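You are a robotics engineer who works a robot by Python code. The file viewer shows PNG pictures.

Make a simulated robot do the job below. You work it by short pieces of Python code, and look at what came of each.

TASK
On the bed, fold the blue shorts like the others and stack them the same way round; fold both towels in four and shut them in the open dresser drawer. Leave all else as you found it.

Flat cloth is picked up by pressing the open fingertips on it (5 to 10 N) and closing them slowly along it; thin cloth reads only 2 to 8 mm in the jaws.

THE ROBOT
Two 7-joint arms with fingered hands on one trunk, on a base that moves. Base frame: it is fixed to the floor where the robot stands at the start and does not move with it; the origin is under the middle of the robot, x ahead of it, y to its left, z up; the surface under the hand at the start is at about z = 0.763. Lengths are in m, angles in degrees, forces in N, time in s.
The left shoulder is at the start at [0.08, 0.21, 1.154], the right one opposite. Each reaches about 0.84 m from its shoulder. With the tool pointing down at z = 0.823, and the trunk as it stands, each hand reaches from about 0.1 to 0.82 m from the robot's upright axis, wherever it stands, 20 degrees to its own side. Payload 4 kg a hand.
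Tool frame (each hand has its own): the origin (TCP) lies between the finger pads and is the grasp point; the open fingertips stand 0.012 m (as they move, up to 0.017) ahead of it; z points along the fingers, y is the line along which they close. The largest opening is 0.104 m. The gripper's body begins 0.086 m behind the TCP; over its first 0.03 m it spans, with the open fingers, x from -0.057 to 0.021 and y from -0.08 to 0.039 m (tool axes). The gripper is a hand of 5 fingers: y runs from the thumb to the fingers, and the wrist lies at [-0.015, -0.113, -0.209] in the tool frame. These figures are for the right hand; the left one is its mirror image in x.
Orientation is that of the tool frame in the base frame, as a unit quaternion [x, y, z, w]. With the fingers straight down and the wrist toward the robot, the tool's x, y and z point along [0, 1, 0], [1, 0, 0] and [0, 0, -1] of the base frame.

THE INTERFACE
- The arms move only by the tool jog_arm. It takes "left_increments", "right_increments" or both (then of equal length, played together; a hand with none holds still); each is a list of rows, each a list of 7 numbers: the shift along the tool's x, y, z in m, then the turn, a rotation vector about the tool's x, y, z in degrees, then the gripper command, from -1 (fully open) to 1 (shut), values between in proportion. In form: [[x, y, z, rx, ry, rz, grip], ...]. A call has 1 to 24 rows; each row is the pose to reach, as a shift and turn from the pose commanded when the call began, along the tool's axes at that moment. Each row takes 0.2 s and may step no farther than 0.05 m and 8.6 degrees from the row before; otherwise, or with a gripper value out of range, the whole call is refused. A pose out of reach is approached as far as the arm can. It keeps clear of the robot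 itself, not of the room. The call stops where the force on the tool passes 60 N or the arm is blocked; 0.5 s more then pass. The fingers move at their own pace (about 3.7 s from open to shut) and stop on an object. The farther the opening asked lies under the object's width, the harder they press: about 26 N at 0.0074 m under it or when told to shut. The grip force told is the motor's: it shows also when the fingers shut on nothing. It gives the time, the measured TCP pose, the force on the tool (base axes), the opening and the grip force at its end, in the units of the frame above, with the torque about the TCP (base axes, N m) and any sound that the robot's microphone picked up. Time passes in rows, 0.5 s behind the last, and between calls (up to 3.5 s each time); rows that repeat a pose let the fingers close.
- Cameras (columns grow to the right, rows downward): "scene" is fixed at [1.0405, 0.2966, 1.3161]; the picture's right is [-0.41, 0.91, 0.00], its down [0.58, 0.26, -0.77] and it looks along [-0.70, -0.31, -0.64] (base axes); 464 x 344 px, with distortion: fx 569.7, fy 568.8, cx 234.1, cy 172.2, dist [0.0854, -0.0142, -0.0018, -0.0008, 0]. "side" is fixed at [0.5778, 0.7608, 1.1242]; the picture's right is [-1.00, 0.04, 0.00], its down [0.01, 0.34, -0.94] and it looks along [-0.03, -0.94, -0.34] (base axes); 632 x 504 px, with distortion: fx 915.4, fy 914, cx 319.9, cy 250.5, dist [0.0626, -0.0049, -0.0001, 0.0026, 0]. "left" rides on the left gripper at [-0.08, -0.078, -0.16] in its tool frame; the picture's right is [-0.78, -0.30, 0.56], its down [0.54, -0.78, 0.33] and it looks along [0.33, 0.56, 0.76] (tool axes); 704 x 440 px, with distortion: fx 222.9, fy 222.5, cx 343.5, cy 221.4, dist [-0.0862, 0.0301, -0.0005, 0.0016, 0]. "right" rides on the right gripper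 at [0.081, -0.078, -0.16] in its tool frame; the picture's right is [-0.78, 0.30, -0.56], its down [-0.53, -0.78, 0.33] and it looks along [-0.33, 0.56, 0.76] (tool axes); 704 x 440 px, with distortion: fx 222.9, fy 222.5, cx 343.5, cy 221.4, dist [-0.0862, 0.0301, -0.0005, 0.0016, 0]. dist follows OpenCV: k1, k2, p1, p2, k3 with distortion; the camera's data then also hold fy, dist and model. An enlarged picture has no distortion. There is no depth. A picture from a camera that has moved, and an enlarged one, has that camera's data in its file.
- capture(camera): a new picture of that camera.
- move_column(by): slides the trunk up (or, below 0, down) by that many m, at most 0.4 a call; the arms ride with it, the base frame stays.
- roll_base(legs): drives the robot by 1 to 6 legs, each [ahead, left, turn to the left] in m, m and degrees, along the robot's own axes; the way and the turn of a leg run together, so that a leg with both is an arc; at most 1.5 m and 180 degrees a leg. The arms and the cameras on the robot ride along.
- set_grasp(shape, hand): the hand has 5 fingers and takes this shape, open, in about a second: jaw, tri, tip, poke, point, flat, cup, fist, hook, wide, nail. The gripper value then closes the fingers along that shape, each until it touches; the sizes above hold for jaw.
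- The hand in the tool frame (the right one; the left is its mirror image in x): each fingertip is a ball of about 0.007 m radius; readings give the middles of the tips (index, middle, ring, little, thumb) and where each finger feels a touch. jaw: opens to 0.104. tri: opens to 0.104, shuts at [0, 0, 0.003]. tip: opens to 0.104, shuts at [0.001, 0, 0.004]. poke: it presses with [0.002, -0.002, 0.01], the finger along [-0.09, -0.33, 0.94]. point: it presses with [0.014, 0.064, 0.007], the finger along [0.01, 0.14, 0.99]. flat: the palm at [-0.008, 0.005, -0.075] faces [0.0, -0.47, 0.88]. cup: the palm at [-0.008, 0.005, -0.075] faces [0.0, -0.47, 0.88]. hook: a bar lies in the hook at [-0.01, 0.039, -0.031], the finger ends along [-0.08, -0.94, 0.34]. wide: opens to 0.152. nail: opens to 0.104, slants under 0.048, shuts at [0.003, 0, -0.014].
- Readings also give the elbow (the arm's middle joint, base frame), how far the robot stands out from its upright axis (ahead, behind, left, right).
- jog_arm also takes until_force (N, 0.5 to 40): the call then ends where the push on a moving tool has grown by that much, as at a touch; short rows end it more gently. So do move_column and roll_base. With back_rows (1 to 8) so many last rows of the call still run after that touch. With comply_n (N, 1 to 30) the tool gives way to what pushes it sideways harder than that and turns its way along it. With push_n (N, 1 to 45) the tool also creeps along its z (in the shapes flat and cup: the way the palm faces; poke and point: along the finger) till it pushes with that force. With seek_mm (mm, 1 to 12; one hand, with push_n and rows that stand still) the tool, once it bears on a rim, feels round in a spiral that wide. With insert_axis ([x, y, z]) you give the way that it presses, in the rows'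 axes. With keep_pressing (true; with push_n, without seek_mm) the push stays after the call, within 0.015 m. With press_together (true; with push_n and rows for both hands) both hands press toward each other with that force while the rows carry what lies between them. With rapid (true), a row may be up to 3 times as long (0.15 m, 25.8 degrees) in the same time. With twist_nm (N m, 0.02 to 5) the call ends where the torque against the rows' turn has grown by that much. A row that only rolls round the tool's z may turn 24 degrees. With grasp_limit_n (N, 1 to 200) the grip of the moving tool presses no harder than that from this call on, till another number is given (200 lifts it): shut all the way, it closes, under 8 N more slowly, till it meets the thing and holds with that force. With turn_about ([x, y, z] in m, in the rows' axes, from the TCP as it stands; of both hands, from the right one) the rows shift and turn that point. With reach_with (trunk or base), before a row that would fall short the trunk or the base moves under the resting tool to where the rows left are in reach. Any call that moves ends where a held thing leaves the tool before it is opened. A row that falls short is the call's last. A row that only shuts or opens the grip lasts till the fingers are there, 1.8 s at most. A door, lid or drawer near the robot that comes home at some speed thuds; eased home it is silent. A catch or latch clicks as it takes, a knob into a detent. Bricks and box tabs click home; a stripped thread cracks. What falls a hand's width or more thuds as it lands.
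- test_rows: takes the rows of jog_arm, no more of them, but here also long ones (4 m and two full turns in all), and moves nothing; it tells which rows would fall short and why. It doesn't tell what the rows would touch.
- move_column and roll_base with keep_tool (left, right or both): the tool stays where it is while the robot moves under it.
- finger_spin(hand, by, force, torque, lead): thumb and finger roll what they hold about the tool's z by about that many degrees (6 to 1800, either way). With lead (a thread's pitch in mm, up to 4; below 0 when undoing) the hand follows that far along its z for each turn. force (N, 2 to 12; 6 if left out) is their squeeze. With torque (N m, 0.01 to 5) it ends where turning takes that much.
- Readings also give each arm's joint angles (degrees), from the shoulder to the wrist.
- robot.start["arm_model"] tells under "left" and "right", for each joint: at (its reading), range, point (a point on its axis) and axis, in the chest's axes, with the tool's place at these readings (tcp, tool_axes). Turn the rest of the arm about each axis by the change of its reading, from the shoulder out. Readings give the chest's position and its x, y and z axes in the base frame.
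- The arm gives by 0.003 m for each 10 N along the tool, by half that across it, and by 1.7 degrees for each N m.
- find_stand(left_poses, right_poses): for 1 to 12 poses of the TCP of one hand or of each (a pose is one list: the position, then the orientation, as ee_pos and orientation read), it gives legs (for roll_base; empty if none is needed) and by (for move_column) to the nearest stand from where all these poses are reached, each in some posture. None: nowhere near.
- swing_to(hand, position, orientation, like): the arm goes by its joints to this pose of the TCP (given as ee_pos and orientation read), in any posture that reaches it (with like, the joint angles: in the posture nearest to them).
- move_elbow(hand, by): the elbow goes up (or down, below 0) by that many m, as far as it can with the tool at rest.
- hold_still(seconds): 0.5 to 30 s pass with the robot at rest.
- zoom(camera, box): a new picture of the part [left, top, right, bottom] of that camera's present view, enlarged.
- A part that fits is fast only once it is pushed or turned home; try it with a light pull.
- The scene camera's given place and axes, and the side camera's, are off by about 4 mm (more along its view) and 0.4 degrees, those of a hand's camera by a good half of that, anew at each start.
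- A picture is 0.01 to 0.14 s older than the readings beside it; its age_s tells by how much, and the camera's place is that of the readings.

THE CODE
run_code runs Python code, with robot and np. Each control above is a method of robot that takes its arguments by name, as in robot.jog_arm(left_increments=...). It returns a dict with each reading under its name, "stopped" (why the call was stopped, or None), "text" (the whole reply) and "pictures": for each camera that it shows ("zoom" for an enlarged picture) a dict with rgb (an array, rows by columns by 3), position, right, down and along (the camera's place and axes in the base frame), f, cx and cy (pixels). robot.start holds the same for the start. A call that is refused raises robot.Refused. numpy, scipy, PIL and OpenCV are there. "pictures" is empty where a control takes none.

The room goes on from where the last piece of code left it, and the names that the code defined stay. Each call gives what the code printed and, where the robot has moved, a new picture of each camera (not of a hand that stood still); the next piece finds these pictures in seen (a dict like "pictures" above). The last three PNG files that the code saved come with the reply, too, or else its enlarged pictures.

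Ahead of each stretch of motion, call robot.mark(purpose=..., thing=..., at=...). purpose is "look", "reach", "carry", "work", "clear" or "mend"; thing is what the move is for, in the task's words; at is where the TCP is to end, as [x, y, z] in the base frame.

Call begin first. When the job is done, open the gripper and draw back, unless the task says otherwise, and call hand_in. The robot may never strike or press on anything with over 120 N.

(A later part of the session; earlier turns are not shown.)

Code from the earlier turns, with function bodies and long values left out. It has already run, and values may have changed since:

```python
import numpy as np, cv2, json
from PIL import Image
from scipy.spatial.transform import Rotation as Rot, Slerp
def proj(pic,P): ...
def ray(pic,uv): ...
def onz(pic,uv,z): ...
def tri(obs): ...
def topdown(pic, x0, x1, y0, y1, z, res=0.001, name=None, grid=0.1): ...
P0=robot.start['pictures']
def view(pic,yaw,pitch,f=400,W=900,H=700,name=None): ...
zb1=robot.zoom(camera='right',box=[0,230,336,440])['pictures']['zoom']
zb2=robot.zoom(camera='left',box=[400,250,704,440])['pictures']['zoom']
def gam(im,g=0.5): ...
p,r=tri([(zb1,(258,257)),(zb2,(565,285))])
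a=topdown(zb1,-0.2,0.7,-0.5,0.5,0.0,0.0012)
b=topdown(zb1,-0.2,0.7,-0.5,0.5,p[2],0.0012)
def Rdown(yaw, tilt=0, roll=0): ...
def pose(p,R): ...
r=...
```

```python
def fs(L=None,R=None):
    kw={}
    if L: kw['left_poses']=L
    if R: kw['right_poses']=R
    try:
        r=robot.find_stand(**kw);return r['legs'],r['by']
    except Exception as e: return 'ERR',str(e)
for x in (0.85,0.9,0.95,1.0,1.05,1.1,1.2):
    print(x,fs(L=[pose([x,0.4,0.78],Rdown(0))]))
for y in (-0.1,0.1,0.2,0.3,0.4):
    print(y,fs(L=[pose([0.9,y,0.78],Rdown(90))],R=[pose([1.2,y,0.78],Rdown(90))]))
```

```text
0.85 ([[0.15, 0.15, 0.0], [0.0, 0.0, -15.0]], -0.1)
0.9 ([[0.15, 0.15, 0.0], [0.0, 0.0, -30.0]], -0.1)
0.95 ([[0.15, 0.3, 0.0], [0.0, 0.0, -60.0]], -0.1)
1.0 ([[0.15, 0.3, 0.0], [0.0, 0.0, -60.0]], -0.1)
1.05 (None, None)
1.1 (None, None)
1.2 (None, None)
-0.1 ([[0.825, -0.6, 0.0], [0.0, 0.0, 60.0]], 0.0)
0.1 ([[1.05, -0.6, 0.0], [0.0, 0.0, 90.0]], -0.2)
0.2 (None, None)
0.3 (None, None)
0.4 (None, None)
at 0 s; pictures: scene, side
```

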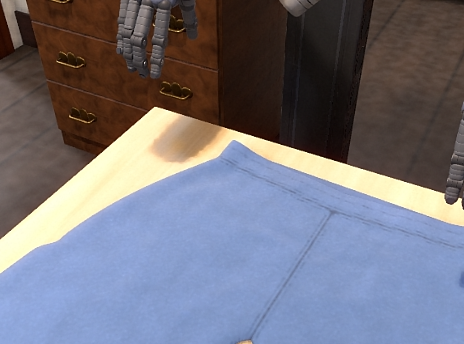

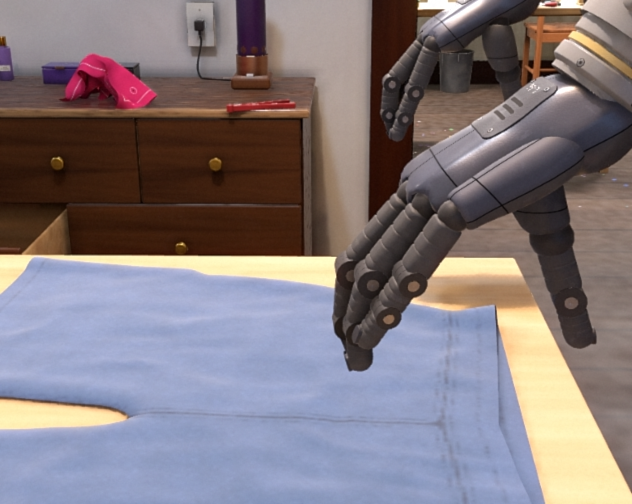

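```python
from scipy.optimize import least_squares
AM=robot.start['arm_model']
def fk(hand,q):
    m=AM[hand];Rt=np.eye(3);t=np.zeros(3);pts=[]
    for i in range(7):
        a=np.array(m['axis'][i]);a=a/np.linalg.norm(a);p=np.array(m['point'][i])
        pts.append(Rt@p+t)
        Ri=Rot.from_rotvec(a*np.radians(q[i]-m['at'][i])).as_matrix()
        t=Rt@(p-Ri@p)+t;Rt=Rt@Ri
    return Rt@np.array(m['tcp'])+t,Rt@np.array(m['tool_axes']).T,pts
def Rz(d): return Rot.from_euler('z',d,degrees=True).as_matrix()
def ik(hand,p,R,stand,q0=None,w=0.0005):
    # stand=(x,y,heading,chest z)
    C=np.array([stand[0],stand[1],stand[3]]);Rc=Rz(stand[2])
    pl=Rc.T@(np.array(p)-C);Rl=Rc.T@R
    lo,hi=np.array(AM[hand]['range']).T
    if q0 is None:
        q0=np.array([20,40,-30,70,20,-60,0.]) if hand=='left' else np.array([-20,40,30,70,-20,-60,0.])
    q0=np.clip(q0,lo+1,hi-1)
    def f(q):
        a,b,_=fk(hand,q)
        return np.r_[(a-pl)*100,Rot.from_matrix(b@Rl.T).as_rotvec()*20,w*(q-q0)]
    s=least_squares(f,q0,bounds=(lo,hi),max_nfev=60)
    a,b,pts=fk(hand,s.x)
    return s.x,np.linalg.norm(a-pl),np.degrees(np.linalg.norm(Rot.from_matrix(b@Rl.T).as_rotvec())),[Rc@x+C for x in pts]
def wristdist(hand,p,R,stand):
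    s=1 if hand=='left' else -1
    sh=np.array([stand[0],stand[1],stand[3]])+Rz(stand[2])@np.array([0.0777,0.21*s,0])
    w=np.array(p)+R@np.array([0.015*s,-0.113,-0.209])
    return np.linalg.norm(w-sh)
print(fk('left',AM['left']['at'])[1].round(2))
for h in ('left','right'):
    P=fk(h,AM[h]['at'])[2];print(np.linalg.norm(P[3]-P[1]),np.linalg.norm(P[5]-P[3]))
    q=np.array(AM[h]['at']);q[3]=2;P=fk(h,q)[2];print('max',np.linalg.norm(P[5]-P[1]))
zl=robot.zoom(camera='left',box=[270,60,520,360])['pictures']['zoom']
zr=robot.zoom(camera='right',box=[90,50,400,290])['pictures']['zoom']
a=topdown(zl,0.3,1.0,-0.25,0.55,0.778,0.0008,'a.png',0.05)
b=topdown(zr,0.3,1.0,-0.25,0.55,0.778,0.0008,'b.png',0.05)
```

```text
[[ 0.  1.  0.]
 [ 1. -0.  0.]
 [ 0.  0. -1.]]
0.3006594252638689 0.3006522243390193
max 0.599188387511213
0.3006491975708567 0.3006287245091526
max 0.5991550779202843
at 0 s; pictures: a.png, b.png
```

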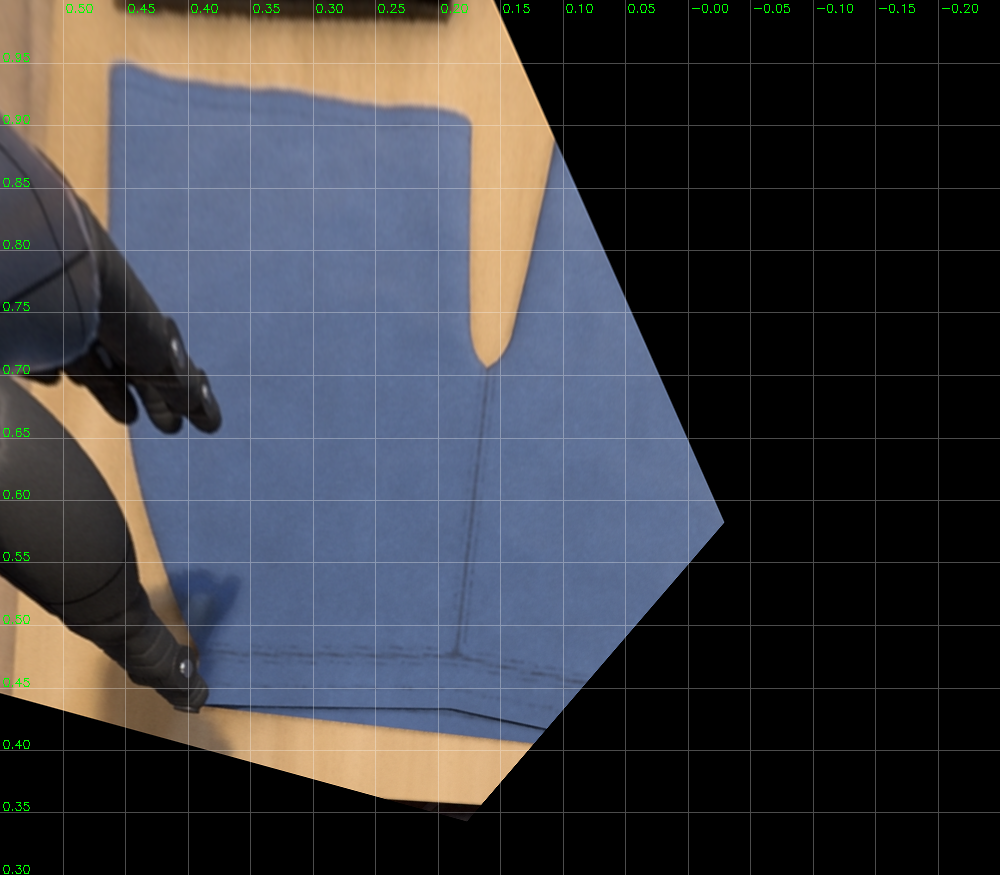

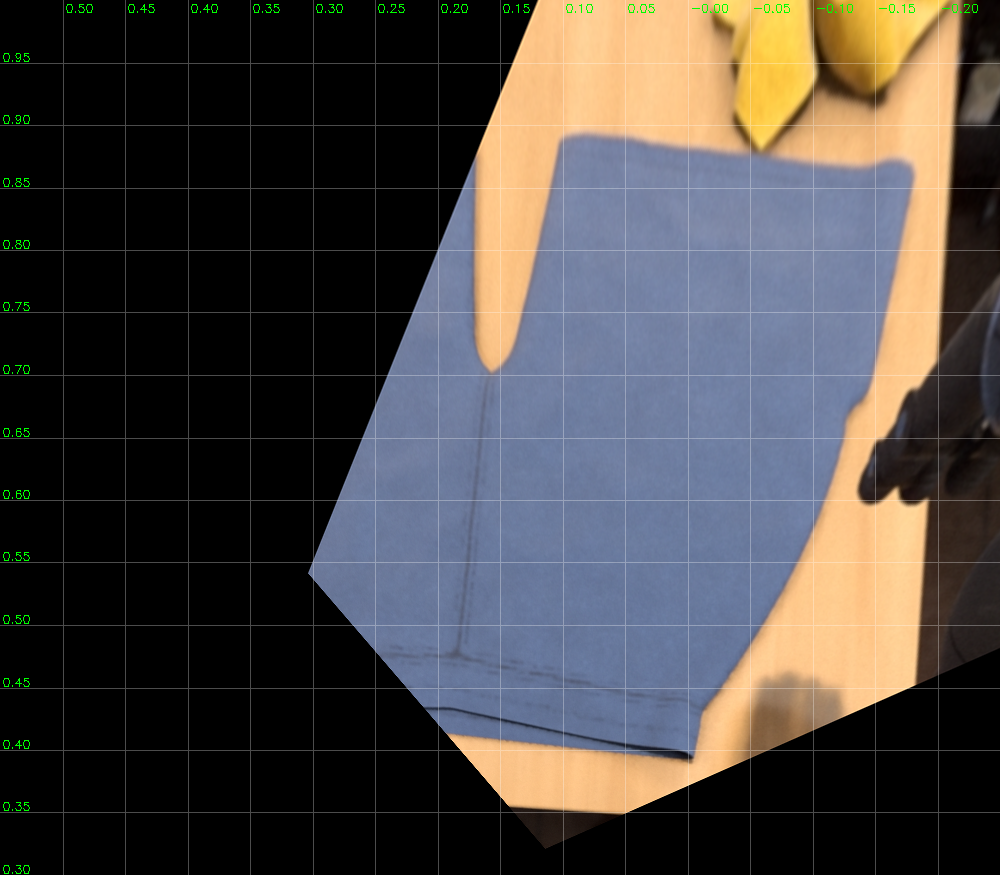

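```python
ZB=0.770
c0=np.array([0.433,0.191,0]);ang=-6.7
ax=Rz(ang)@[1,0,0];bx=Rz(ang)@[0,1,0];ez=np.array([0,0,1.])
def sh(p): 
    d=np.array([p[0],p[1],0])-c0; return round(d@ax,3),round(d@bx,3)
for p in [(0.437,0.385),(0.392,-0.003),(0.485,0.395),(0.50,0.40),(0.89,0.463),(0.938,0.462),(0.862,-0.18),(0.80,-0.165),(0.432,-0.012),(0.46,-0.03)]: print(p,sh(p))
def Rw(axis,deg): return Rot.from_rotvec(np.array(axis,float)/np.linalg.norm(axis)*np.radians(deg)).as_matrix()
def foldpose(hand,t,yl=-80,lean=15):
    th=np.pi*t
    if hand=='left':
        a,d=0.42,0.265
        R=Rw(bx,-lean)@Rdown(yl+ang)
        R=Rw(ax,10*t)@R
    else:
        a,d=0.025,0.16
        R=Rw(ax,35*t)@Rdown(85+ang)
    return c0+a*ax+d*np.cos(th)*bx+ez*(ZB+0.015+0.95*d*np.sin(th)),R
for st in [(0.14,0.15,-20,1.154),(0.14,0.15,-30,1.154),(0.14,0.2,-30,1.154),(0.14,0.15,-30,1.1),(0.14,0.2,-35,1.1),(0.14,0.12,-35,1.154)]:
    print(st,[[round(wristdist(h,*foldpose(h,t),st),3) for t in (0,.25,.5,.75,1)] for h in ('left','right')])
```

```text
(0.437, 0.385) (np.float64(-0.019), np.float64(0.193))
(0.392, -0.003) (np.float64(-0.018), np.float64(-0.197))
(0.485, 0.395) (np.float64(0.028), np.float64(0.209))
(0.5, 0.4) (np.float64(0.042), np.float64(0.215))
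(0.89, 0.463) (np.float64(0.422), np.float64(0.323))
(0.938, 0.462) (np.float64(0.47), np.float64(0.328))
(0.862, -0.18) (np.float64(0.469), np.float64(-0.318))
(0.8, -0.165) (np.float64(0.406), np.float64(-0.311))
(0.432, -0.012) (np.float64(0.023), np.float64(-0.202))
(0.46, -0.03) (np.float64(0.053), np.float64(-0.216))
(0.14, 0.15, -20, 1.154) [[np.float64(0.611), np.float64(0.554), np.float64(0.532), np.float64(0.565), np.float64(0.622)], [np.float64(0.476), np.float64(0.399), np.float64(0.319), np.float64(0.315), np.float64(0.398)]]
(0.14, 0.15, -30, 1.154) [[np.float64(0.597), np.float64(0.534), np.float64(0.502), np.float64(0.528), np.float64(0.584)], [np.float64(0.502), np.float64(0.429), np.float64(0.356), np.float64(0.351), np.float64(0.427)]]
(0.14, 0.2, -30, 1.154) [[np.float64(0.579), np.float64(0.523), np.float64(0.509), np.float64(0.553), np.float64(0.614)], [np.float64(0.473), np.float64(0.405), np.float64(0.347), np.float64(0.361), np.float64(0.443)]]
(0.14, 0.15, -30, 1.1) [[np.float64(0.584), np.float64(0.538), np.float64(0.514), np.float64(0.533), np.float64(0.573)], [np.float64(0.487), np.float64(0.424), np.float64(0.352), np.float64(0.336), np.float64(0.396)]]
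(0.14, 0.2, -35, 1.1) [[np.float64(0.561), np.float64(0.519), np.float64(0.508), np.float64(0.54), np.float64(0.584)], [np.float64(0.471), np.float64(0.414), np.float64(0.361), np.float64(0.365), np.float64(0.429)]]
(0.14, 0.12, -35, 1.154) [[np.float64(0.606), np.float64(0.537), np.float64(0.488), np.float64(0.498), np.float64(0.55)], [np.float64(0.532), np.float64(0.459), np.float64(0.381), np.float64(0.366), np.float64(0.436)]]
at 0 s; pictures: none, as the robot has not moved
```

```python
def foldpose(hand,t,yr=78,lean=15):
    th=np.pi*t
    if hand=='right':
        a,d=0.42,0.265
        R=Rw(bx,-lean)@Rdown(yr+ang)
        R=Rw(ax,30*t)@R
    else:
        a,d=0.045,0.16
        R=Rw(ax,15*t)@Rdown(-85+ang)
    return c0+a*ax+d*np.cos(th)*bx+ez*(ZB+0.01+0.95*d*np.sin(th)),R
def segd(p1,q1,p2,q2):
    A=np.linspace(0,1,12)[:,None];a=p1+(q1-p1)*A;b=p2+(q2-p2)*A
    return np.min(np.linalg.norm(a[:,None]-b[None],axis=2))
def links(hand,p,R,pts):
    s=1 if hand=='left' else -1
    cam=p+R@np.array([-0.08*s,-0.078,-0.16])
    return [(pts[1],pts[3]),(pts[3],pts[5]),(pts[5],p),(cam,cam)]
for st in [(0.14,0.15,35,1.154),(0.14,0.18,35,1.154),(0.14,0.18,40,1.154),(0.145,0.18,45,1.154),(0.14,0.2,35,1.154)]:
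    print(st)
    ql=qr=None
    for t in (0,.25,.5,.75,1):
        pl,Rl=foldpose('left',t);pr,Rr=foldpose('right',t)
        ql,e1,a1,Pl=ik('left',pl,Rl,st,ql);qr,e2,a2,Pr=ik('right',pr,Rr,st,qr)
        dm=min(segd(*u,*v) for u in links('left',pl,Rl,Pl) for v in links('right',pr,Rr,Pr))
        print('  ',t,round(wristdist('left',pl,Rl,st),3),round(wristdist('right',pr,Rr,st),3),round(e1,3),round(e2,3),'clear',round(dm,3),ql.round(),qr.round())
```

```text
(0.14, 0.15, 35, 1.154)
   0 0.471 0.582 0.0 0.0 clear 0.239 [  3.  41. -46.  69.  66. -96. -81.] [ -1.  63.  31.  22.  -0. -47. -64.]
   0.25 0.428 0.501 0.0 0.0 clear 0.155 [  -4.   50.  -43.   82.   69. -104.  -61.] [ -1.  63.  33.  60.   5. -81. -64.]
   0.5 0.421 0.448 0.0 0.0 clear 0.119 [ -20.   57.  -44.   84.   67. -102.  -42.] [  15.   65.   42.   76.   14. -109.  -75.]
   0.75 0.455 0.487 0.0 0.0 clear 0.115 [-37.  58. -50.  74.  59. -91. -34.] [  46.   56.   37.   65.   37. -115.  -88.]
   1 0.502 0.588 0.0 0.0 clear 0.139 [-46.  53. -55.  60.  53. -77. -37.] [  68.   57.   38.   18.   32.  -99. -121.]
(0.14, 0.18, 35, 1.154)
   0 0.466 0.569 0.0 0.0 clear 0.217 [ -2.  40. -43.  71.  64. -95. -78.] [ -0.  58.  29.  31.   4. -52. -66.]
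   0.25 0.427 0.492 0.0 0.0 clear 0.14 [  -9.   49.  -41.   82.   67. -103.  -58.] [  2.  61.  31.  63.   8. -85. -65.]
   0.5 0.429 0.451 0.0 0.0 clear 0.112 [ -26.   57.  -43.   82.   64. -101.  -40.] [  20.   65.   40.   75.   17. -111.  -76.]
   0.75 0.471 0.503 0.0 0.0 clear 0.099 [-43.  59. -47.  70.  57. -90. -34.] [  52.   58.   33.   59.   39. -115.  -90.]
   1 0.519 0.605 0.0 0.002 clear 0.139 [-53.  56. -52.  54.  52. -76. -36.] [  76.   64.   30.    2.   36.  -94. -125.]
(0.14, 0.18, 40, 1.154)
   0 0.484 0.553 0.0 0.0 clear 0.201 [ -7.  44. -45.  65.  67. -93. -80.] [  4.  54.  29.  39.   5. -57. -67.]
   0.25 0.446 0.477 0.0 0.0 clear 0.129 [ -14.   53.  -43.   77.   69. -101.  -60.] [  8.  58.  31.  68.  10. -88. -65.]
   0.5 0.445 0.444 0.0 0.0 clear 0.11 [-29.  61. -46.  77.  68. -98. -43.] [  27.   64.   38.   78.   20. -114.  -75.]
   0.75 0.483 0.503 0.0 0.0 clear 0.09 [-46.  62. -50.  66.  61. -88. -36.] [  62.   57.   27.   59.   45. -115.  -88.]
   1 0.53 0.609 0.0 0.003 clear 0.128 [-57.  58. -54.  49.  56. -74. -39.] [  83.   64.   22.    2.   42.  -95. -126.]
(0.145, 0.18, 45, 1.154)
   0 0.497 0.534 0.0 0.0 clear 0.185 [-15.  46. -42.  61.  66. -93. -82.] [  8.  49.  29.  48.   7. -61. -67.]
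   0.25 0.459 0.459 0.0 0.0 clear 0.118 [ -20.   54.  -40.   73.   67. -102.  -63.] [ 13.  56.  31.  73.  11. -91. -66.]
   0.5 0.456 0.434 0.0 0.0 clear 0.114 [-35.  61. -42.  74.  66. -99. -46.] [  38.   60.   31.   80.   29. -115.  -70.]
   0.75 0.491 0.502 0.0 0.0 clear 0.082 [-52.  62. -47.  63.  59. -89. -39.] [  73.   55.   19.   60.   52. -115.  -87.]
   1 0.536 0.611 0.0 0.004 clear 0.115 [-62.  58. -51.  47.  55. -75. -42.] [  91.   64.   14.    2.   49.  -97. -127.]
(0.14, 0.2, 35, 1.154)
   0 0.464 0.56 0.0 0.0 clear 0.204 [ -4.  39. -44.  72.  63. -94. -76.] [  1.  56.  29.  35.   5. -55. -68.]
   0.25 0.428 0.486 0.0 0.0 clear 0.129 [ -11.   49.  -42.   82.   66. -102.  -56.] [  4.  60.  31.  65.  10. -87. -66.]
   0.5 0.435 0.455 0.0 0.0 clear 0.107 [-28.  58. -43.  80.  64. -99. -39.] [  23.   65.   39.   74.   19. -113.  -76.]
   0.75 0.482 0.514 0.0 0.0 clear 0.087 [-46.  61. -48.  66.  57. -88. -33.] [  55.   60.   32.   55.   39. -115.  -91.]
   1 0.532 0.618 0.0 0.007 clear 0.127 [-56.  58. -51.  49.  53. -74. -36.] [  78.   64.   27.    2.   38.  -94. -126.]
at 0 s; pictures: none, as the robot has not moved
```

```python
def foldpose(hand,t,yr=78,lean=20,tr=20,tl=0,yl=-90):
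    th=np.pi*t
    if hand=='right':
        a,d=0.42,0.265
        R=Rw(ax,tr*t)@Rw(bx,-lean)@Rdown(yr+ang)
    else:
        a,d=0.045,0.16
        R=Rw(ax,tl*t)@Rdown(yl+ang)
    return c0+a*ax+d*np.cos(th)*bx+ez*(ZB+0.01+0.95*d*np.sin(th)),R
for st in [(0.14,0.15,20,1.154),(0.14,0.15,25,1.154),(0.14,0.15,30,1.154),(0.14,0.12,30,1.154),(0.14,0.18,22,1.154),(0.13,0.15,30,1.154)]:
    print(st)
    ql=qr=None
    for t in (0,.25,.5,.75,1):
        pl,Rl=foldpose('left',t);pr,Rr=foldpose('right',t)
        ql,e1,a1,Pl=ik('left',pl,Rl,st,ql);qr,e2,a2,Pr=ik('right',pr,Rr,st,qr)
        dm=min((round(segd(*u,*v),3),i,j) for i,u in enumerate(links('left',pl,Rl,Pl)) for j,v in enumerate(links('right',pr,Rr,Pr)))
        print('  ',t,round(wristdist('left',pl,Rl,st),3),round(wristdist('right',pr,Rr,st),3),'clear',dm,Pl[3].round(2),Pr[3].round(2),qr.round())
```

```text
(0.14, 0.15, 20, 1.154)
   0 0.425 0.625 clear (np.float64(0.224), 2, 3) [0.24 0.49 0.9 ] [0.51 0.14 1.04] [-14.  71.  34.   2.  -9. -28. -62.]
   0.25 0.384 0.544 clear (np.float64(0.199), 2, 0) [0.29 0.49 0.92] [0.5  0.15 1.04] [-17.  70.  34.  43.  -2. -68. -65.]
   0.5 0.373 0.472 clear (np.float64(0.119), 2, 0) [0.34 0.45 0.95] [0.53 0.12 1.04] [ -7.  70.  44.  69.   3. -98. -79.]
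   0.75 0.404 0.479 clear (np.float64(0.124), 2, 0) [0.35 0.4  0.94] [0.55 0.02 1.01] [  14.   64.   54.   67.   11. -109.  -99.]
   1 0.45 0.558 clear (np.float64(0.176), 2, 0) [0.33 0.38 0.92] [ 0.52 -0.06  0.97] [  34.   55.   58.   36.   15.  -95. -122.]
(0.14, 0.15, 25, 1.154)
   0 0.443 0.606 clear (np.float64(0.224), 2, 3) [0.24 0.5  0.91] [0.53 0.15 1.04] [ -8.  71.  35.   2. -11. -31. -62.]
   0.25 0.403 0.525 clear (np.float64(0.18), 2, 0) [0.28 0.5  0.94] [0.51 0.17 1.02] [-13.  67.  33.  51.  -1. -72. -65.]
   0.5 0.392 0.458 clear (np.float64(0.114), 2, 0) [0.33 0.46 0.96] [0.54 0.12 1.03] [  -1.   68.   43.   74.    5. -101.  -79.]
   0.75 0.42 0.471 clear (np.float64(0.12), 2, 0) [0.34 0.4  0.95] [0.56 0.02 1.  ] [  21.   62.   52.   70.   15. -112.  -98.]
   1 0.465 0.554 clear (np.float64(0.167), 2, 0) [0.32 0.38 0.93] [ 0.53 -0.06  0.96] [  41.   53.   55.   39.   18.  -98. -122.]
(0.14, 0.15, 30, 1.154)
   0 0.461 0.588 clear (np.float64(0.224), 2, 3) [0.24 0.49 0.91] [0.52 0.17 1.01] [ -6.  65.  30.  17.  -3. -39. -64.]
   0.25 0.422 0.507 clear (np.float64(0.179), 2, 0) [0.28 0.49 0.94] [0.52 0.15 0.99] [ -4.  61.  22.  58.   8. -76. -60.]
   0.5 0.411 0.444 clear (np.float64(0.129), 2, 0) [0.32 0.45 0.96] [0.55 0.1  1.  ] [  11.   62.   32.   77.   16. -103.  -72.]
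   0.75 0.437 0.465 clear (np.float64(0.121), 2, 0) [0.33 0.39 0.96] [0.56 0.01 0.98] [  33.   57.   42.   71.   26. -113.  -93.]
   1 0.479 0.551 clear (np.float64(0.16), 2, 0) [0.31 0.37 0.93] [ 0.53 -0.06  0.95] [  50.   50.   45.   40.   27.  -99. -120.]
(0.14, 0.12, 30, 1.154)
   0 0.467 0.604 clear (np.float64(0.224), 2, 3) [0.23 0.48 0.92] [0.54 0.15 1.04] [ -5.  71.  35.   2. -12. -31. -59.]
   0.25 0.426 0.52 clear (np.float64(0.188), 2, 0) [0.27 0.48 0.95] [0.51 0.15 1.01] [ -9.  65.  30.  53.   0. -72. -62.]
   0.5 0.406 0.445 clear (np.float64(0.124), 2, 0) [0.31 0.44 0.96] [0.54 0.11 1.01] [   3.   65.   38.   77.    9. -102.  -74.]
   0.75 0.425 0.453 clear (np.float64(0.124), 2, 0) [0.32 0.39 0.95] [0.56 0.01 0.98] [  25.   58.   49.   75.   19. -113.  -95.]
   1 0.465 0.536 clear (np.float64(0.159), 2, 0) [0.3  0.36 0.93] [ 0.53 -0.05  0.95] [  42.   49.   54.   47.   23. -100. -120.]
(0.14, 0.18, 22, 1.154)
   0 0.428 0.602 clear (np.float64(0.224), 2, 3) [0.24 0.51 0.9 ] [0.53 0.17 1.04] [ -9.  72.  37.   2. -10. -33. -66.]
   0.25 0.39 0.524 clear (np.float64(0.163), 2, 0) [0.29 0.51 0.93] [0.5  0.19 1.03] [-15.  68.  37.  51.  -3. -74. -69.]
   0.5 0.388 0.466 clear (np.float64(0.109), 2, 0) [0.35 0.47 0.95] [0.54 0.13 1.03] [  -1.   69.   43.   71.    5. -102.  -81.]
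   0.75 0.425 0.488 clear (np.float64(0.117), 2, 0) [0.36 0.41 0.95] [0.56 0.03 1.01] [  22.   64.   53.   64.   12. -112. -101.]
   1 0.473 0.571 clear (np.float64(0.175), 2, 0) [0.33 0.39 0.93] [ 0.53 -0.06  0.98] [  44.   57.   55.   29.   14.  -95. -124.]
(0.13, 0.15, 30, 1.154)
   0 0.47 0.597 clear (np.float64(0.224), 2, 3) [0.23 0.49 0.92] [0.53 0.17 1.03] [ -4.  69.  34.   8.  -7. -35. -64.]
   0.25 0.432 0.516 clear (np.float64(0.166), 2, 0) [0.27 0.49 0.94] [0.51 0.18 1.01] [ -8.  65.  34.  54.  -1. -75. -66.]
   0.5 0.42 0.454 clear (np.float64(0.109), 2, 0) [0.31 0.45 0.96] [0.54 0.13 1.03] [   5.   68.   43.   75.    5. -103.  -80.]
   0.75 0.445 0.474 clear (np.float64(0.117), 2, 0) [0.32 0.39 0.96] [0.56 0.03 1.  ] [  29.   62.   52.   69.   15. -113.  -99.]
   1 0.487 0.559 clear (np.float64(0.166), 2, 0) [0.3  0.37 0.93] [ 0.53 -0.05  0.97] [  49.   54.   55.   36.   17.  -98. -123.]
at 0 s; pictures: none, as the robot has not moved
```

```python
ST=dict(robot.start)
def upd(r):
    global ST
    ST=dict(ST);ST.update({k:v for k,v in r.items() if k!='pictures'});return r
def cur(h):
    return np.array(ST[h+'_ee_pos'],float),Rot.from_quat(ST[h+'_orientation']).as_matrix()
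def stand():
    x,y,hd=ST['robot x, y, heading'];return (x,y,hd,ST['chest position'][2])
GRIP={'left':-1.0,'right':-1.0}
def g_of(w): return float(np.clip(1-2*w/0.104,-1,1))
def show(r=None,full=False):
    r=r or ST
    print('t',r.get('t'),'stopped',r.get('stopped'),'base',r.get('robot x, y, heading'),'chest z',r.get('chest position',[0,0,0])[2])
    for h in ('left','right'):
        print(' ',h,r[h+'_ee_pos'],'F',r[h+'_force'],'w',r[h+'_gripper_width'],'gf',r[h+'_finger_force'],'q',r[h+'_joint angles'],'elb',r[h+'_elbow'])
    known=('t:','left_','right_','trunk','robot x','stands','chest')
    for l in r['text'].split('\n'):
        if full or not l.startswith(known) or 'touch' in l or 'mean' in l: print('   |',l)
def torows(h,poses,start=None):
    p0,R0=start or cur(h)
    return [[*map(float,R0.T@(np.array(p)-p0)),*map(float,Rot.from_matrix(R0.T@R).as_rotvec(degrees=True)),float(g)] for p,R,g in poses]
from scipy.interpolate import PchipInterpolator, CubicSpline
from scipy.spatial.transform import RotationSpline
def ease(u,e=0.6):
    return (1-e)*u+e*(0.5-0.5*np.cos(np.pi*u))
def path(h,wps,n=None,step=0.04,rstep=7.0,e=0.6,ts=None,start=None,g0=None):
    # wps: list of (p,R,g); smooth path from the present pose through them
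    p0,R0=start or cur(h);g0=GRIP[h] if g0 is None else g0
    P=[p0];Rs=[R0];G=[g0]
    for p,R,g in wps:
        P.append(np.array(P[-1] if p is None else p,float));Rs.append(Rs[-1] if R is None else R);G.append(G[-1] if g is None else g)
    P=np.array(P);rot=Rot.from_matrix(np.array(Rs))
    if ts is None:
        d=np.maximum(np.linalg.norm(np.diff(P,axis=0),axis=1)/step,np.degrees((rot[1:]*rot[:-1].inv()).magnitude())/rstep)+1e-3
        ts=np.r_[0,np.cumsum(d)]
    else: ts=np.r_[0,ts]
    T=ts/ts[-1];fp=PchipInterpolator(T,P);fr=Slerp(T,rot)
    def mk(n):
        u=np.clip(ease(np.arange(1,n+1)/n,e),0,1)
        return [(fp(x),fr(x).as_matrix(),float(np.interp(x,T,G))) for x in u]
    if n is not None: return mk(n)
    for n in range(1,200):
        ps=mk(n);pp=[(p0,R0,0)]+ps
        if all(np.linalg.norm(a[0]-b[0])<=step*1.15 and np.degrees(Rot.from_matrix(a[1].T@b[1]).magnitude())<=rstep*1.15 for a,b in zip(pp,pp[1:])): return ps
def play(L=None,R=None,test=False,quiet=False,**kw):
    n=max(len(L or []),len(R or []))
    if L: L=list(L)+[L[-1]]*(n-len(L))
    if R: R=list(R)+[R[-1]]*(n-len(R))
    if test:
        k=max(1,int(np.ceil(n/24)));idx=list(range(n-1,-1,-k))[::-1];a={}
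        if L: a['left_increments']=torows('left',[L[i] for i in idx])
        if R: a['right_increments']=torows('right',[R[i] for i in idx])
        r=robot.test_rows(**a);print(r['text']);return r
    k=int(np.ceil(n/24));m=int(np.ceil(n/k))
    for i in range(0,n,m):
        a={}
        if L: a['left_increments']=torows('left',L[i:i+m])
        if R: a['right_increments']=torows('right',R[i:i+m])
        r=upd(robot.jog_arm(**a,**kw))
        if L: GRIP['left']=L[i:i+m][-1][2]
        if R: GRIP['right']=R[i:i+m][-1][2]
        if r['stopped']: break
    if not quiet: show(r)
    return r
def both(wl,wr,**kw):
    n=max(len(path('left',wl,**kw)),len(path('right',wr,**kw)))
    return path('left',wl,n=n,**kw),path('right',wr,n=n,**kw)
def leg(frm,to):
    th=np.radians(to[2]-frm[2]);d=(Rz(-frm[2])@np.array([to[0]-frm[0],to[1]-frm[1],0]))[:2]
    if abs(th)>1e-4:
        V=np.array([[np.sin(th),-(1-np.cos(th))],[1-np.cos(th),np.sin(th)]])/th;d=np.linalg.solve(V,d)
    return [float(d[0]),float(d[1]),float(np.degrees(th))]
def drive(*tos,**kw):
    f=stand();legs=[]
    for t in tos: legs.append(leg(f,t));f=t
    r=upd(robot.roll_base(legs=legs,**kw));show(r);return r
def cap(c): return robot.capture(camera=c)['pictures'][c]
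def zoom(c,box): return robot.zoom(camera=c,box=[int(b) for b in box])['pictures']['zoom']
robot.mark(purpose='reach',thing='blue shorts',at=[0.87,0.41,0.78])
drive((0.14,0.16,33))
```

```text
t 2.5 stopped None base [0.1236, 0.1541, 33.6] chest z 1.1542
  left [0.3525, 0.6998, 0.9186] F [-1.1, -0.6, 0.5] w 0.1037 gf 0.1 q [52.0, 36.5, -35.4, 108.4, 29.8, -98.6, -0.2] elb [0.08, 0.545, 0.903]
  right [0.5216, 0.3292, 0.9412] F [0.5, -1.8, -0.1] w 0.1037 gf 0.0 q [-77.2, 47.2, 60.7, 122.4, -46.5, -96.7, -16.0] elb [0.219, 0.223, 0.943]
at 2 s; pictures: scene, right, left, side
```

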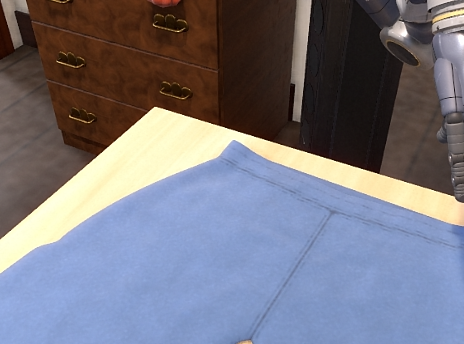

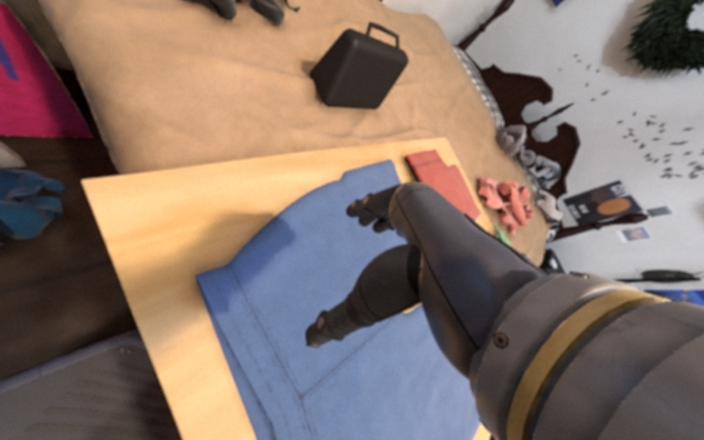

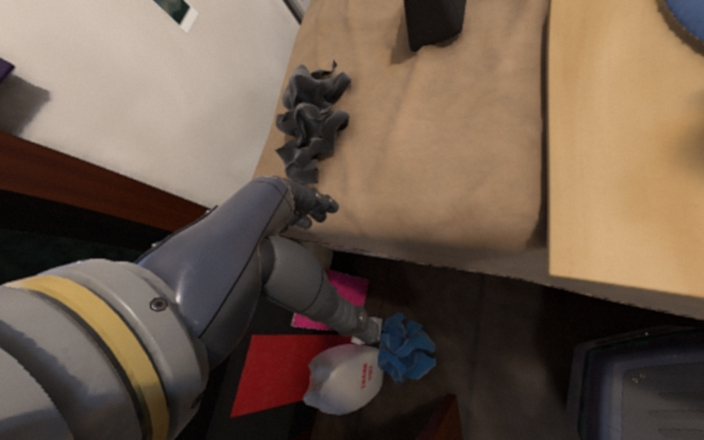

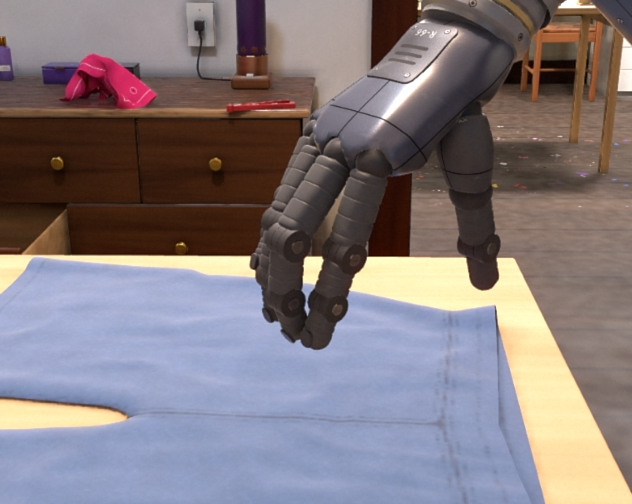

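```python
zr=zoom('right',[170,120,470,340])
topdown(zr,0.3,1.05,0.1,0.6,0.778,0.0008,'a.png',0.05)
print('hem corner L',tri([(zl,proj(zl,[0.948,0.46,0.778])[0]),(seen['right'],(392,161))]))
print('waist corner L',tri([(P0['left'],(379,334)),(seen['right'],(197,275))]))
print('board corner L',tri([(P0['left'],(305,409)),(seen['right'],(81,179)),(seen['left'],(550,275))]))
def gR(lean=22,yr=75): return Rw(bx,-lean)@Rdown(yr+ang)
pR=c0+0.41*ax+0.28*bx+ez*0.782
pL=c0+0.035*ax+0.165*bx+ez*0.782
RL=Rdown(-85+ang)
print(wristdist('right',pR,gR(),stand()),wristdist('left',pL,RL,stand()))
L,R=both([(pL+[0,0.03,0.08],RL,g_of(0.055)),(pL,RL,None)],[(pR+[-0.02,0,0.08],gR(),g_of(0.055)),(pR,gR(),None)])
print(len(L));play(L,R,test=True)
```

```text
hem corner L (array([0.89840197, 0.44078907, 0.80422286]), array([0.0013, 0.0013]))
waist corner L (array([0.43866204, 0.38965091, 0.77027367]), array([0.0003, 0.0003]))
board corner L (array([0.3805212 , 0.54378151, 0.77514402]), array([0.0019, 0.0022, 0.0016]))
0.5809288344953843 0.47188319058536504
24
every row is in reach
left fingertips at the last pose, as now bent (base frame): [[0.479, 0.292, 0.779], [0.496, 0.29, 0.778], [0.513, 0.289, 0.782], [0.528, 0.291, 0.801], [0.489, 0.409, 0.781]]
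right fingertips at the last pose, as now bent (base frame): [[0.889, 0.477, 0.784], [0.904, 0.471, 0.789], [0.917, 0.465, 0.799], [0.922, 0.459, 0.822], [0.853, 0.366, 0.775]]
at 2 s; pictures: scene, side, a.png
```

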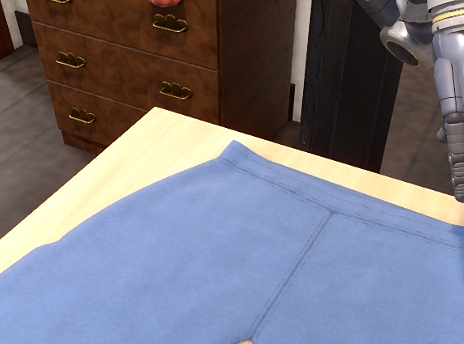

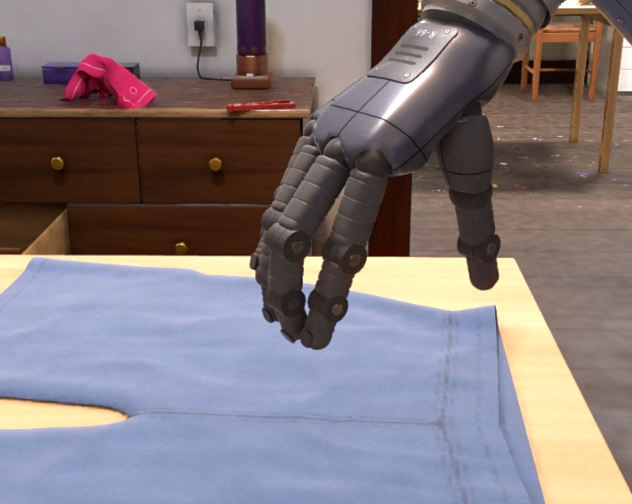

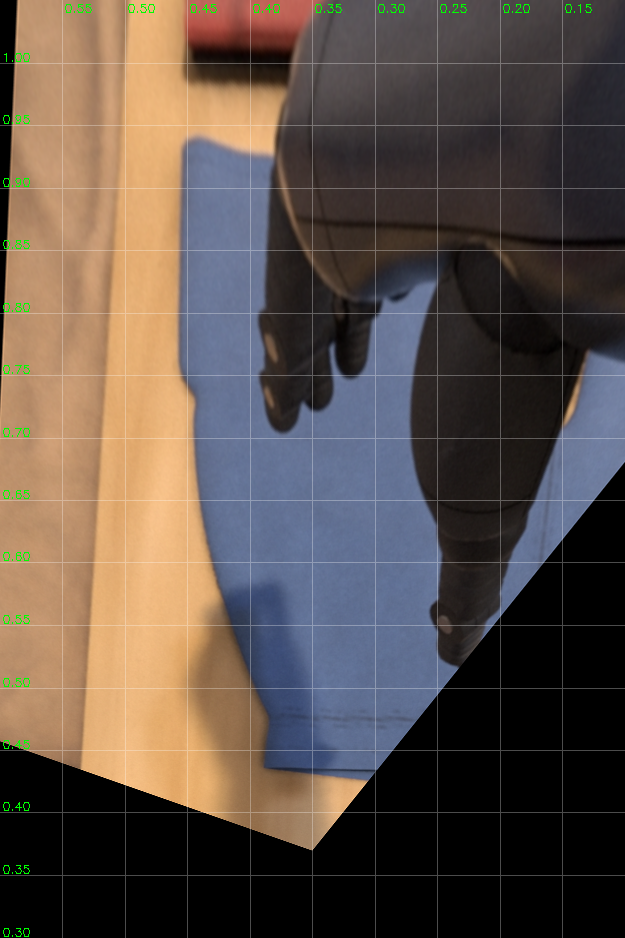

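```python
RR=Rdown(72,tilt=0,roll=20)
print(RR.round(2))
pR=np.array([0.868,0.413,0.782]);pL=np.array([0.482,0.344,0.782]);RL=Rdown(-88)
print(wristdist('right',pR,RR,stand()))
if RR[0,2]>0:
    L,R=both([(pL+[0,0.04,0.085],RL,g_of(0.055)),(pL+[0,0,0.028],RL,None)],[(pR+[-0.04,0,0.085],RR,g_of(0.055)),(pR+[0,0,0.028],RR,None)])
    t=play(L,R,test=True)
    if 'every row' in t['text']: play(L,R)
```

```text
[[-0.89  0.31 -0.33]
 [ 0.29  0.95  0.11]
 [ 0.34 -0.   -0.94]]
0.6861210167206596
at 2 s; pictures: none, as the robot has not moved
```

```python
RR=Rdown(72,tilt=0,roll=-20)
print(RR.round(2),wristdist('right',pR,RR,stand()))
L,R=both([(pL+[0,0.04,0.085],RL,g_of(0.055)),(pL+[0,0,0.028],RL,None)],[(pR+[-0.04,0,0.085],RR,g_of(0.055)),(pR+[0,0,0.028],RR,None)])
t=play(L,R,test=True)
if 'every row' in t['text']: r=play(L,R);print(r['left_fingertips'],r['right_fingertips'])
```

```text
[[-0.89  0.31  0.33]
 [ 0.29  0.95 -0.11]
 [-0.34  0.   -0.94]] 0.5868802020517112
every row is in reach
left fingertips at the last pose, as now bent (base frame): [[0.478, 0.284, 0.807], [0.495, 0.284, 0.806], [0.512, 0.284, 0.81], [0.527, 0.287, 0.829], [0.48, 0.402, 0.809]]
right fingertips at the last pose, as now bent (base frame): [[0.881, 0.469, 0.806], [0.897, 0.465, 0.811], [0.911, 0.46, 0.82], [0.917, 0.456, 0.843], [0.85, 0.356, 0.809]]
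t 8.1 stopped None base [0.1237, 0.1542, 33.6] chest z 1.1545
  left [0.4827, 0.3426, 0.8108] F [-0.9, -1.2, 0.3] w 0.0553 gf 0.0 q [9.3, 44.1, -54.5, 78.3, 71.3, -93.2, -70.0] elb [0.214, 0.528, 0.931]
  right [0.868, 0.413, 0.8106] F [0.2, -0.8, 1.8] w 0.0549 gf 0.0 q [-11.2, 64.7, 50.2, 32.4, -20.9, -51.0, -67.1] elb [0.489, 0.228, 1.015]
   | left joints allow a turn about the tool's z of: [80.0, -140.0]
   | right joints allow a turn about the tool's z of: [90.0, -20.0]
[[-0.0061, 0.0339, 0.0043], [0.0109, 0.0346, 0.0049], [0.0269, 0.0349, -0.0006], [0.0424, 0.0371, -0.012], [-0.0005, -0.0359, 0.0031]] [[0.0061, 0.0353, 0.0036], [-0.0113, 0.0352, 0.0046], [-0.0269, 0.0359, 0.0007], [-0.0431, 0.037, -0.0113], [-0.0003, -0.0351, 0.0027]]
at 8 s; pictures: scene, right, left, side
```

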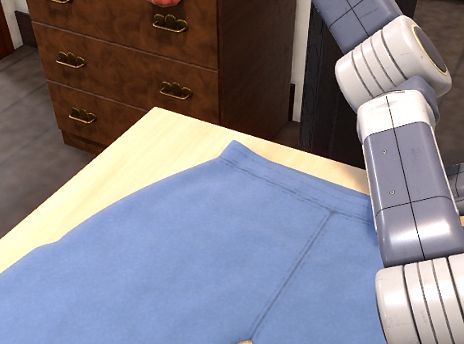

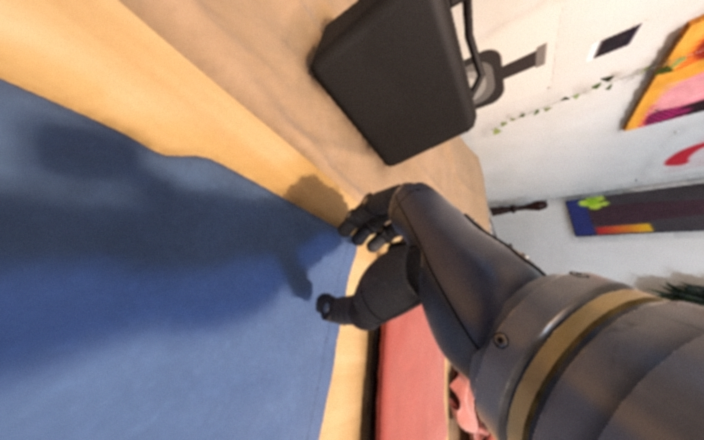

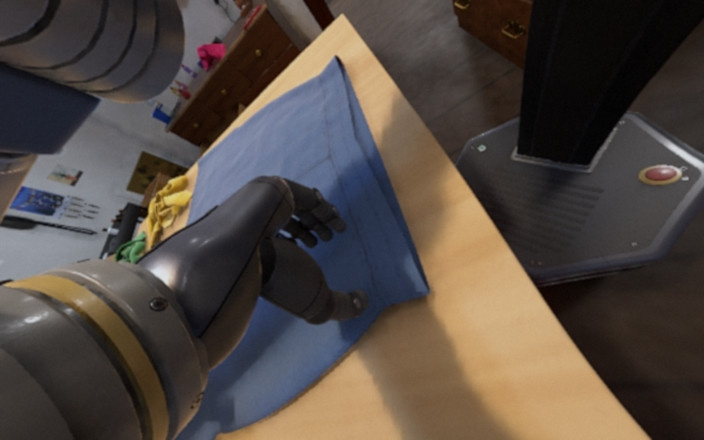

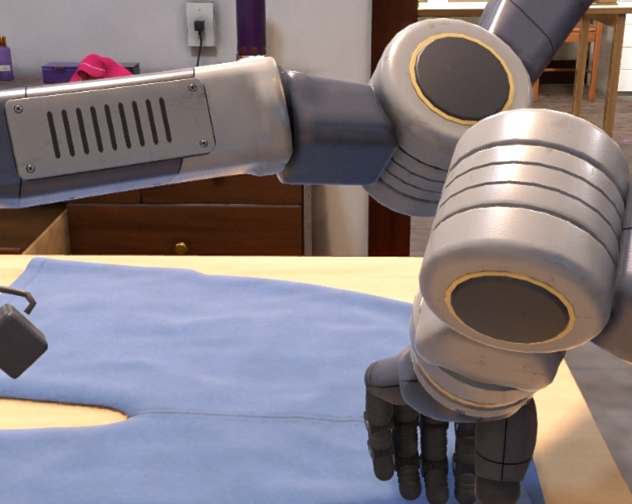

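```python
def tips(h):
    p,R=cur(h);return p+np.array(ST[h+'_fingertips'])@R.T
def tdm(pic,x0,x1,y0,y1,z,res,marks=(),name=None,grid=0.05):
    im=topdown(pic,x0,x1,y0,y1,z,res,None,grid)
    for m in marks: cv2.circle(im,(int((y1-m[1])/res),int((x1-m[0])/res)),int(0.007/res),(255,0,0),1)
    if name: Image.fromarray(im).save(name)
    return im
zr=zoom('right',[180,120,420,360]);zl=zoom('left',[240,170,480,400])
a=tdm(zr,0.72,1.0,0.3,0.55,0.776,0.0005,tips('right'));b=tdm(zl,0.38,0.66,0.25,0.5,0.776,0.0005,tips('left'))
Image.fromarray(gam(np.hstack([a,b]),0.7)).save('a.png')
def foldpath(n=22,tr=20,tl=0):
    out={}
    for h in ('left','right'):
        p0,R0=cur(h);a,d=sh(p0);ps=[]
        for u in ease(np.arange(1,n+1)/n,0.5):
            th=np.pi*u
            p=c0+a*ax+d*np.cos(th)*bx+ez*(0.79+0.95*d*np.sin(th))
            ps.append((p,Rw(ax,(tr if h=='right' else tl)*u)@R0,GRIP[h]))
        out[h]=ps
    return out['left'],out['right']
L,R=foldpath();play(L,R,test=True)
```

```text
left hand would fall short: row 7, 8, 9, 10, 11 (row 7: the arm would meet the other arm; short by 0.008 m and 0.0 degrees; the last pose is in reach with the trunk moved by 0.05 m; with reach_with the robot looks for a place from which the rows are in reach)
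left fingertips at the last pose, as now bent (base frame): [[0.442, -0.003, 0.786], [0.459, -0.002, 0.786], [0.475, -0.002, 0.79], [0.49, -0.003, 0.802], [0.445, 0.068, 0.787]]
right fingertips at the last pose, as now bent (base frame): [[0.811, -0.092, 0.799], [0.826, -0.099, 0.803], [0.839, -0.106, 0.811], [0.849, -0.113, 0.826], [0.795, -0.157, 0.777]]
at 8 s; pictures: scene, side, a.png
```

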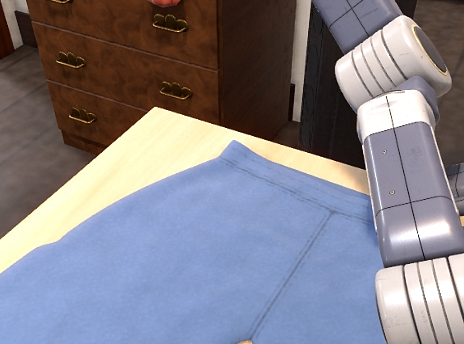

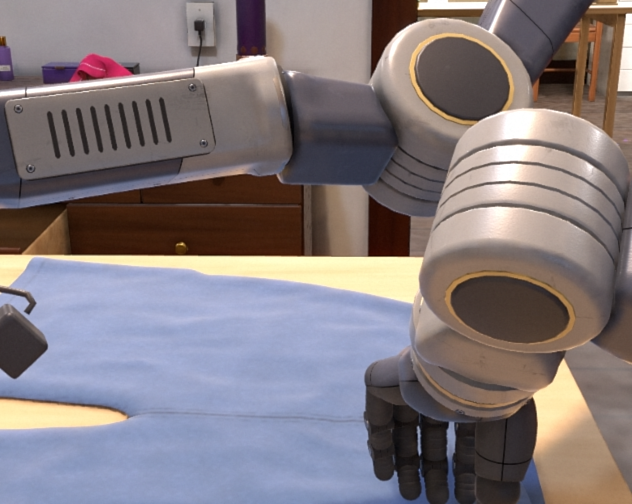

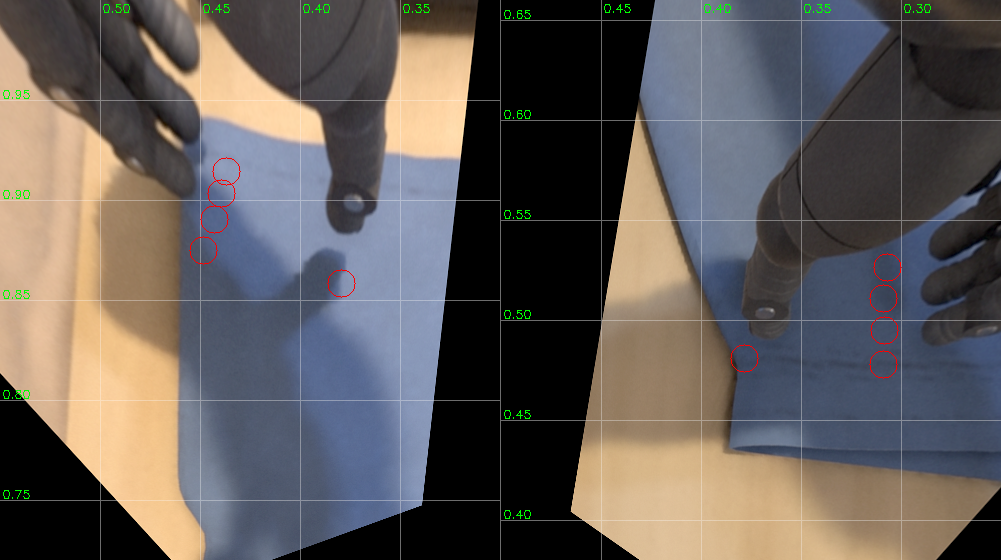

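```python
def foldpath(n=22,tr=20,tl=0,mid=0,lag=0,hl=0.95,yawl=0,z0=0.79,dl=None,dr=None):
    out={}
    for h in ('left','right'):
        p0,R0=cur(h);a,d=sh(p0);ps=[]
        de={'left':dl,'right':dr}[h] or d
        for u in ease(np.arange(1,n+1)/n,0.5):
            if h=='left': u=u-lag*np.sin(np.pi*u)
            th=np.pi*u;dd=d+(de-d)*u
            p=c0+a*ax+dd*np.cos(th)*bx+ez*(z0+(hl if h=='left' else 0.95)*dd*np.sin(th))
            if h=='right': R=Rw(ax,tr*u)@R0
            else: R=Rw(ax,tl*u-mid*np.sin(th))@Rz(yawl*np.sin(th))@R0
            ps.append((p,R,GRIP[h]))
        out[h]=ps
    return out['left'],out['right']
for kw in [dict(mid=15),dict(mid=25),dict(mid=20,lag=0.05,hl=0.85),dict(mid=15,lag=0.08,hl=0.85)]:
    print(kw);L,R=foldpath(**kw);play(L,R,test=True)
```

```text
{'mid': 15}
left hand would fall short: row 8, 9, 10, 11 (row 8: the arm would meet the other arm; short by 0.022 m and 1.0 degrees; the last pose is in reach with the trunk moved by 0.05 m; with reach_with the robot looks for a place from which the rows are in reach)
left fingertips at the last pose, as now bent (base frame): [[0.442, -0.003, 0.786], [0.459, -0.002, 0.786], [0.475, -0.002, 0.79], [0.49, -0.003, 0.802], [0.445, 0.068, 0.787]]
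right fingertips at the last pose, as now bent (base frame): [[0.811, -0.092, 0.799], [0.826, -0.099, 0.803], [0.839, -0.106, 0.811], [0.849, -0.113, 0.826], [0.795, -0.157, 0.777]]
{'mid': 25}
left hand would fall short: row 8, 9, 10 (row 8: the arm would meet the other arm; short by 0.004 m and 0.0 degrees; the last pose is in reach with the trunk moved by 0.05 m; with reach_with the robot looks for a place from which the rows are in reach)
left fingertips at the last pose, as now bent (base frame): [[0.442, -0.003, 0.786], [0.459, -0.002, 0.786], [0.475, -0.002, 0.79], [0.49, -0.003, 0.802], [0.445, 0.068, 0.787]]
right fingertips at the last pose, as now bent (base frame): [[0.811, -0.092, 0.799], [0.826, -0.099, 0.803], [0.839, -0.106, 0.811], [0.849, -0.113, 0.826], [0.795, -0.157, 0.777]]
{'mid': 20, 'lag': 0.05, 'hl': 0.85}
every row is in reach
left fingertips at the last pose, as now bent (base frame): [[0.442, -0.003, 0.786], [0.459, -0.002, 0.786], [0.475, -0.002, 0.79], [0.49, -0.003, 0.802], [0.445, 0.068, 0.787]]
right fingertips at the last pose, as now bent (base frame): [[0.811, -0.092, 0.799], [0.826, -0.099, 0.803], [0.839, -0.106, 0.811], [0.849, -0.113, 0.826], [0.795, -0.157, 0.777]]
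{'mid': 15, 'lag': 0.08, 'hl': 0.85}
every row is in reach
left fingertips at the last pose, as now bent (base frame): [[0.442, -0.003, 0.786], [0.459, -0.002, 0.786], [0.475, -0.002, 0.79], [0.49, -0.003, 0.802], [0.445, 0.068, 0.787]]
right fingertips at the last pose, as now bent (base frame): [[0.811, -0.092, 0.799], [0.826, -0.099, 0.803], [0.839, -0.106, 0.811], [0.849, -0.113, 0.826], [0.795, -0.157, 0.777]]
at 8 s; pictures: scene, side
```

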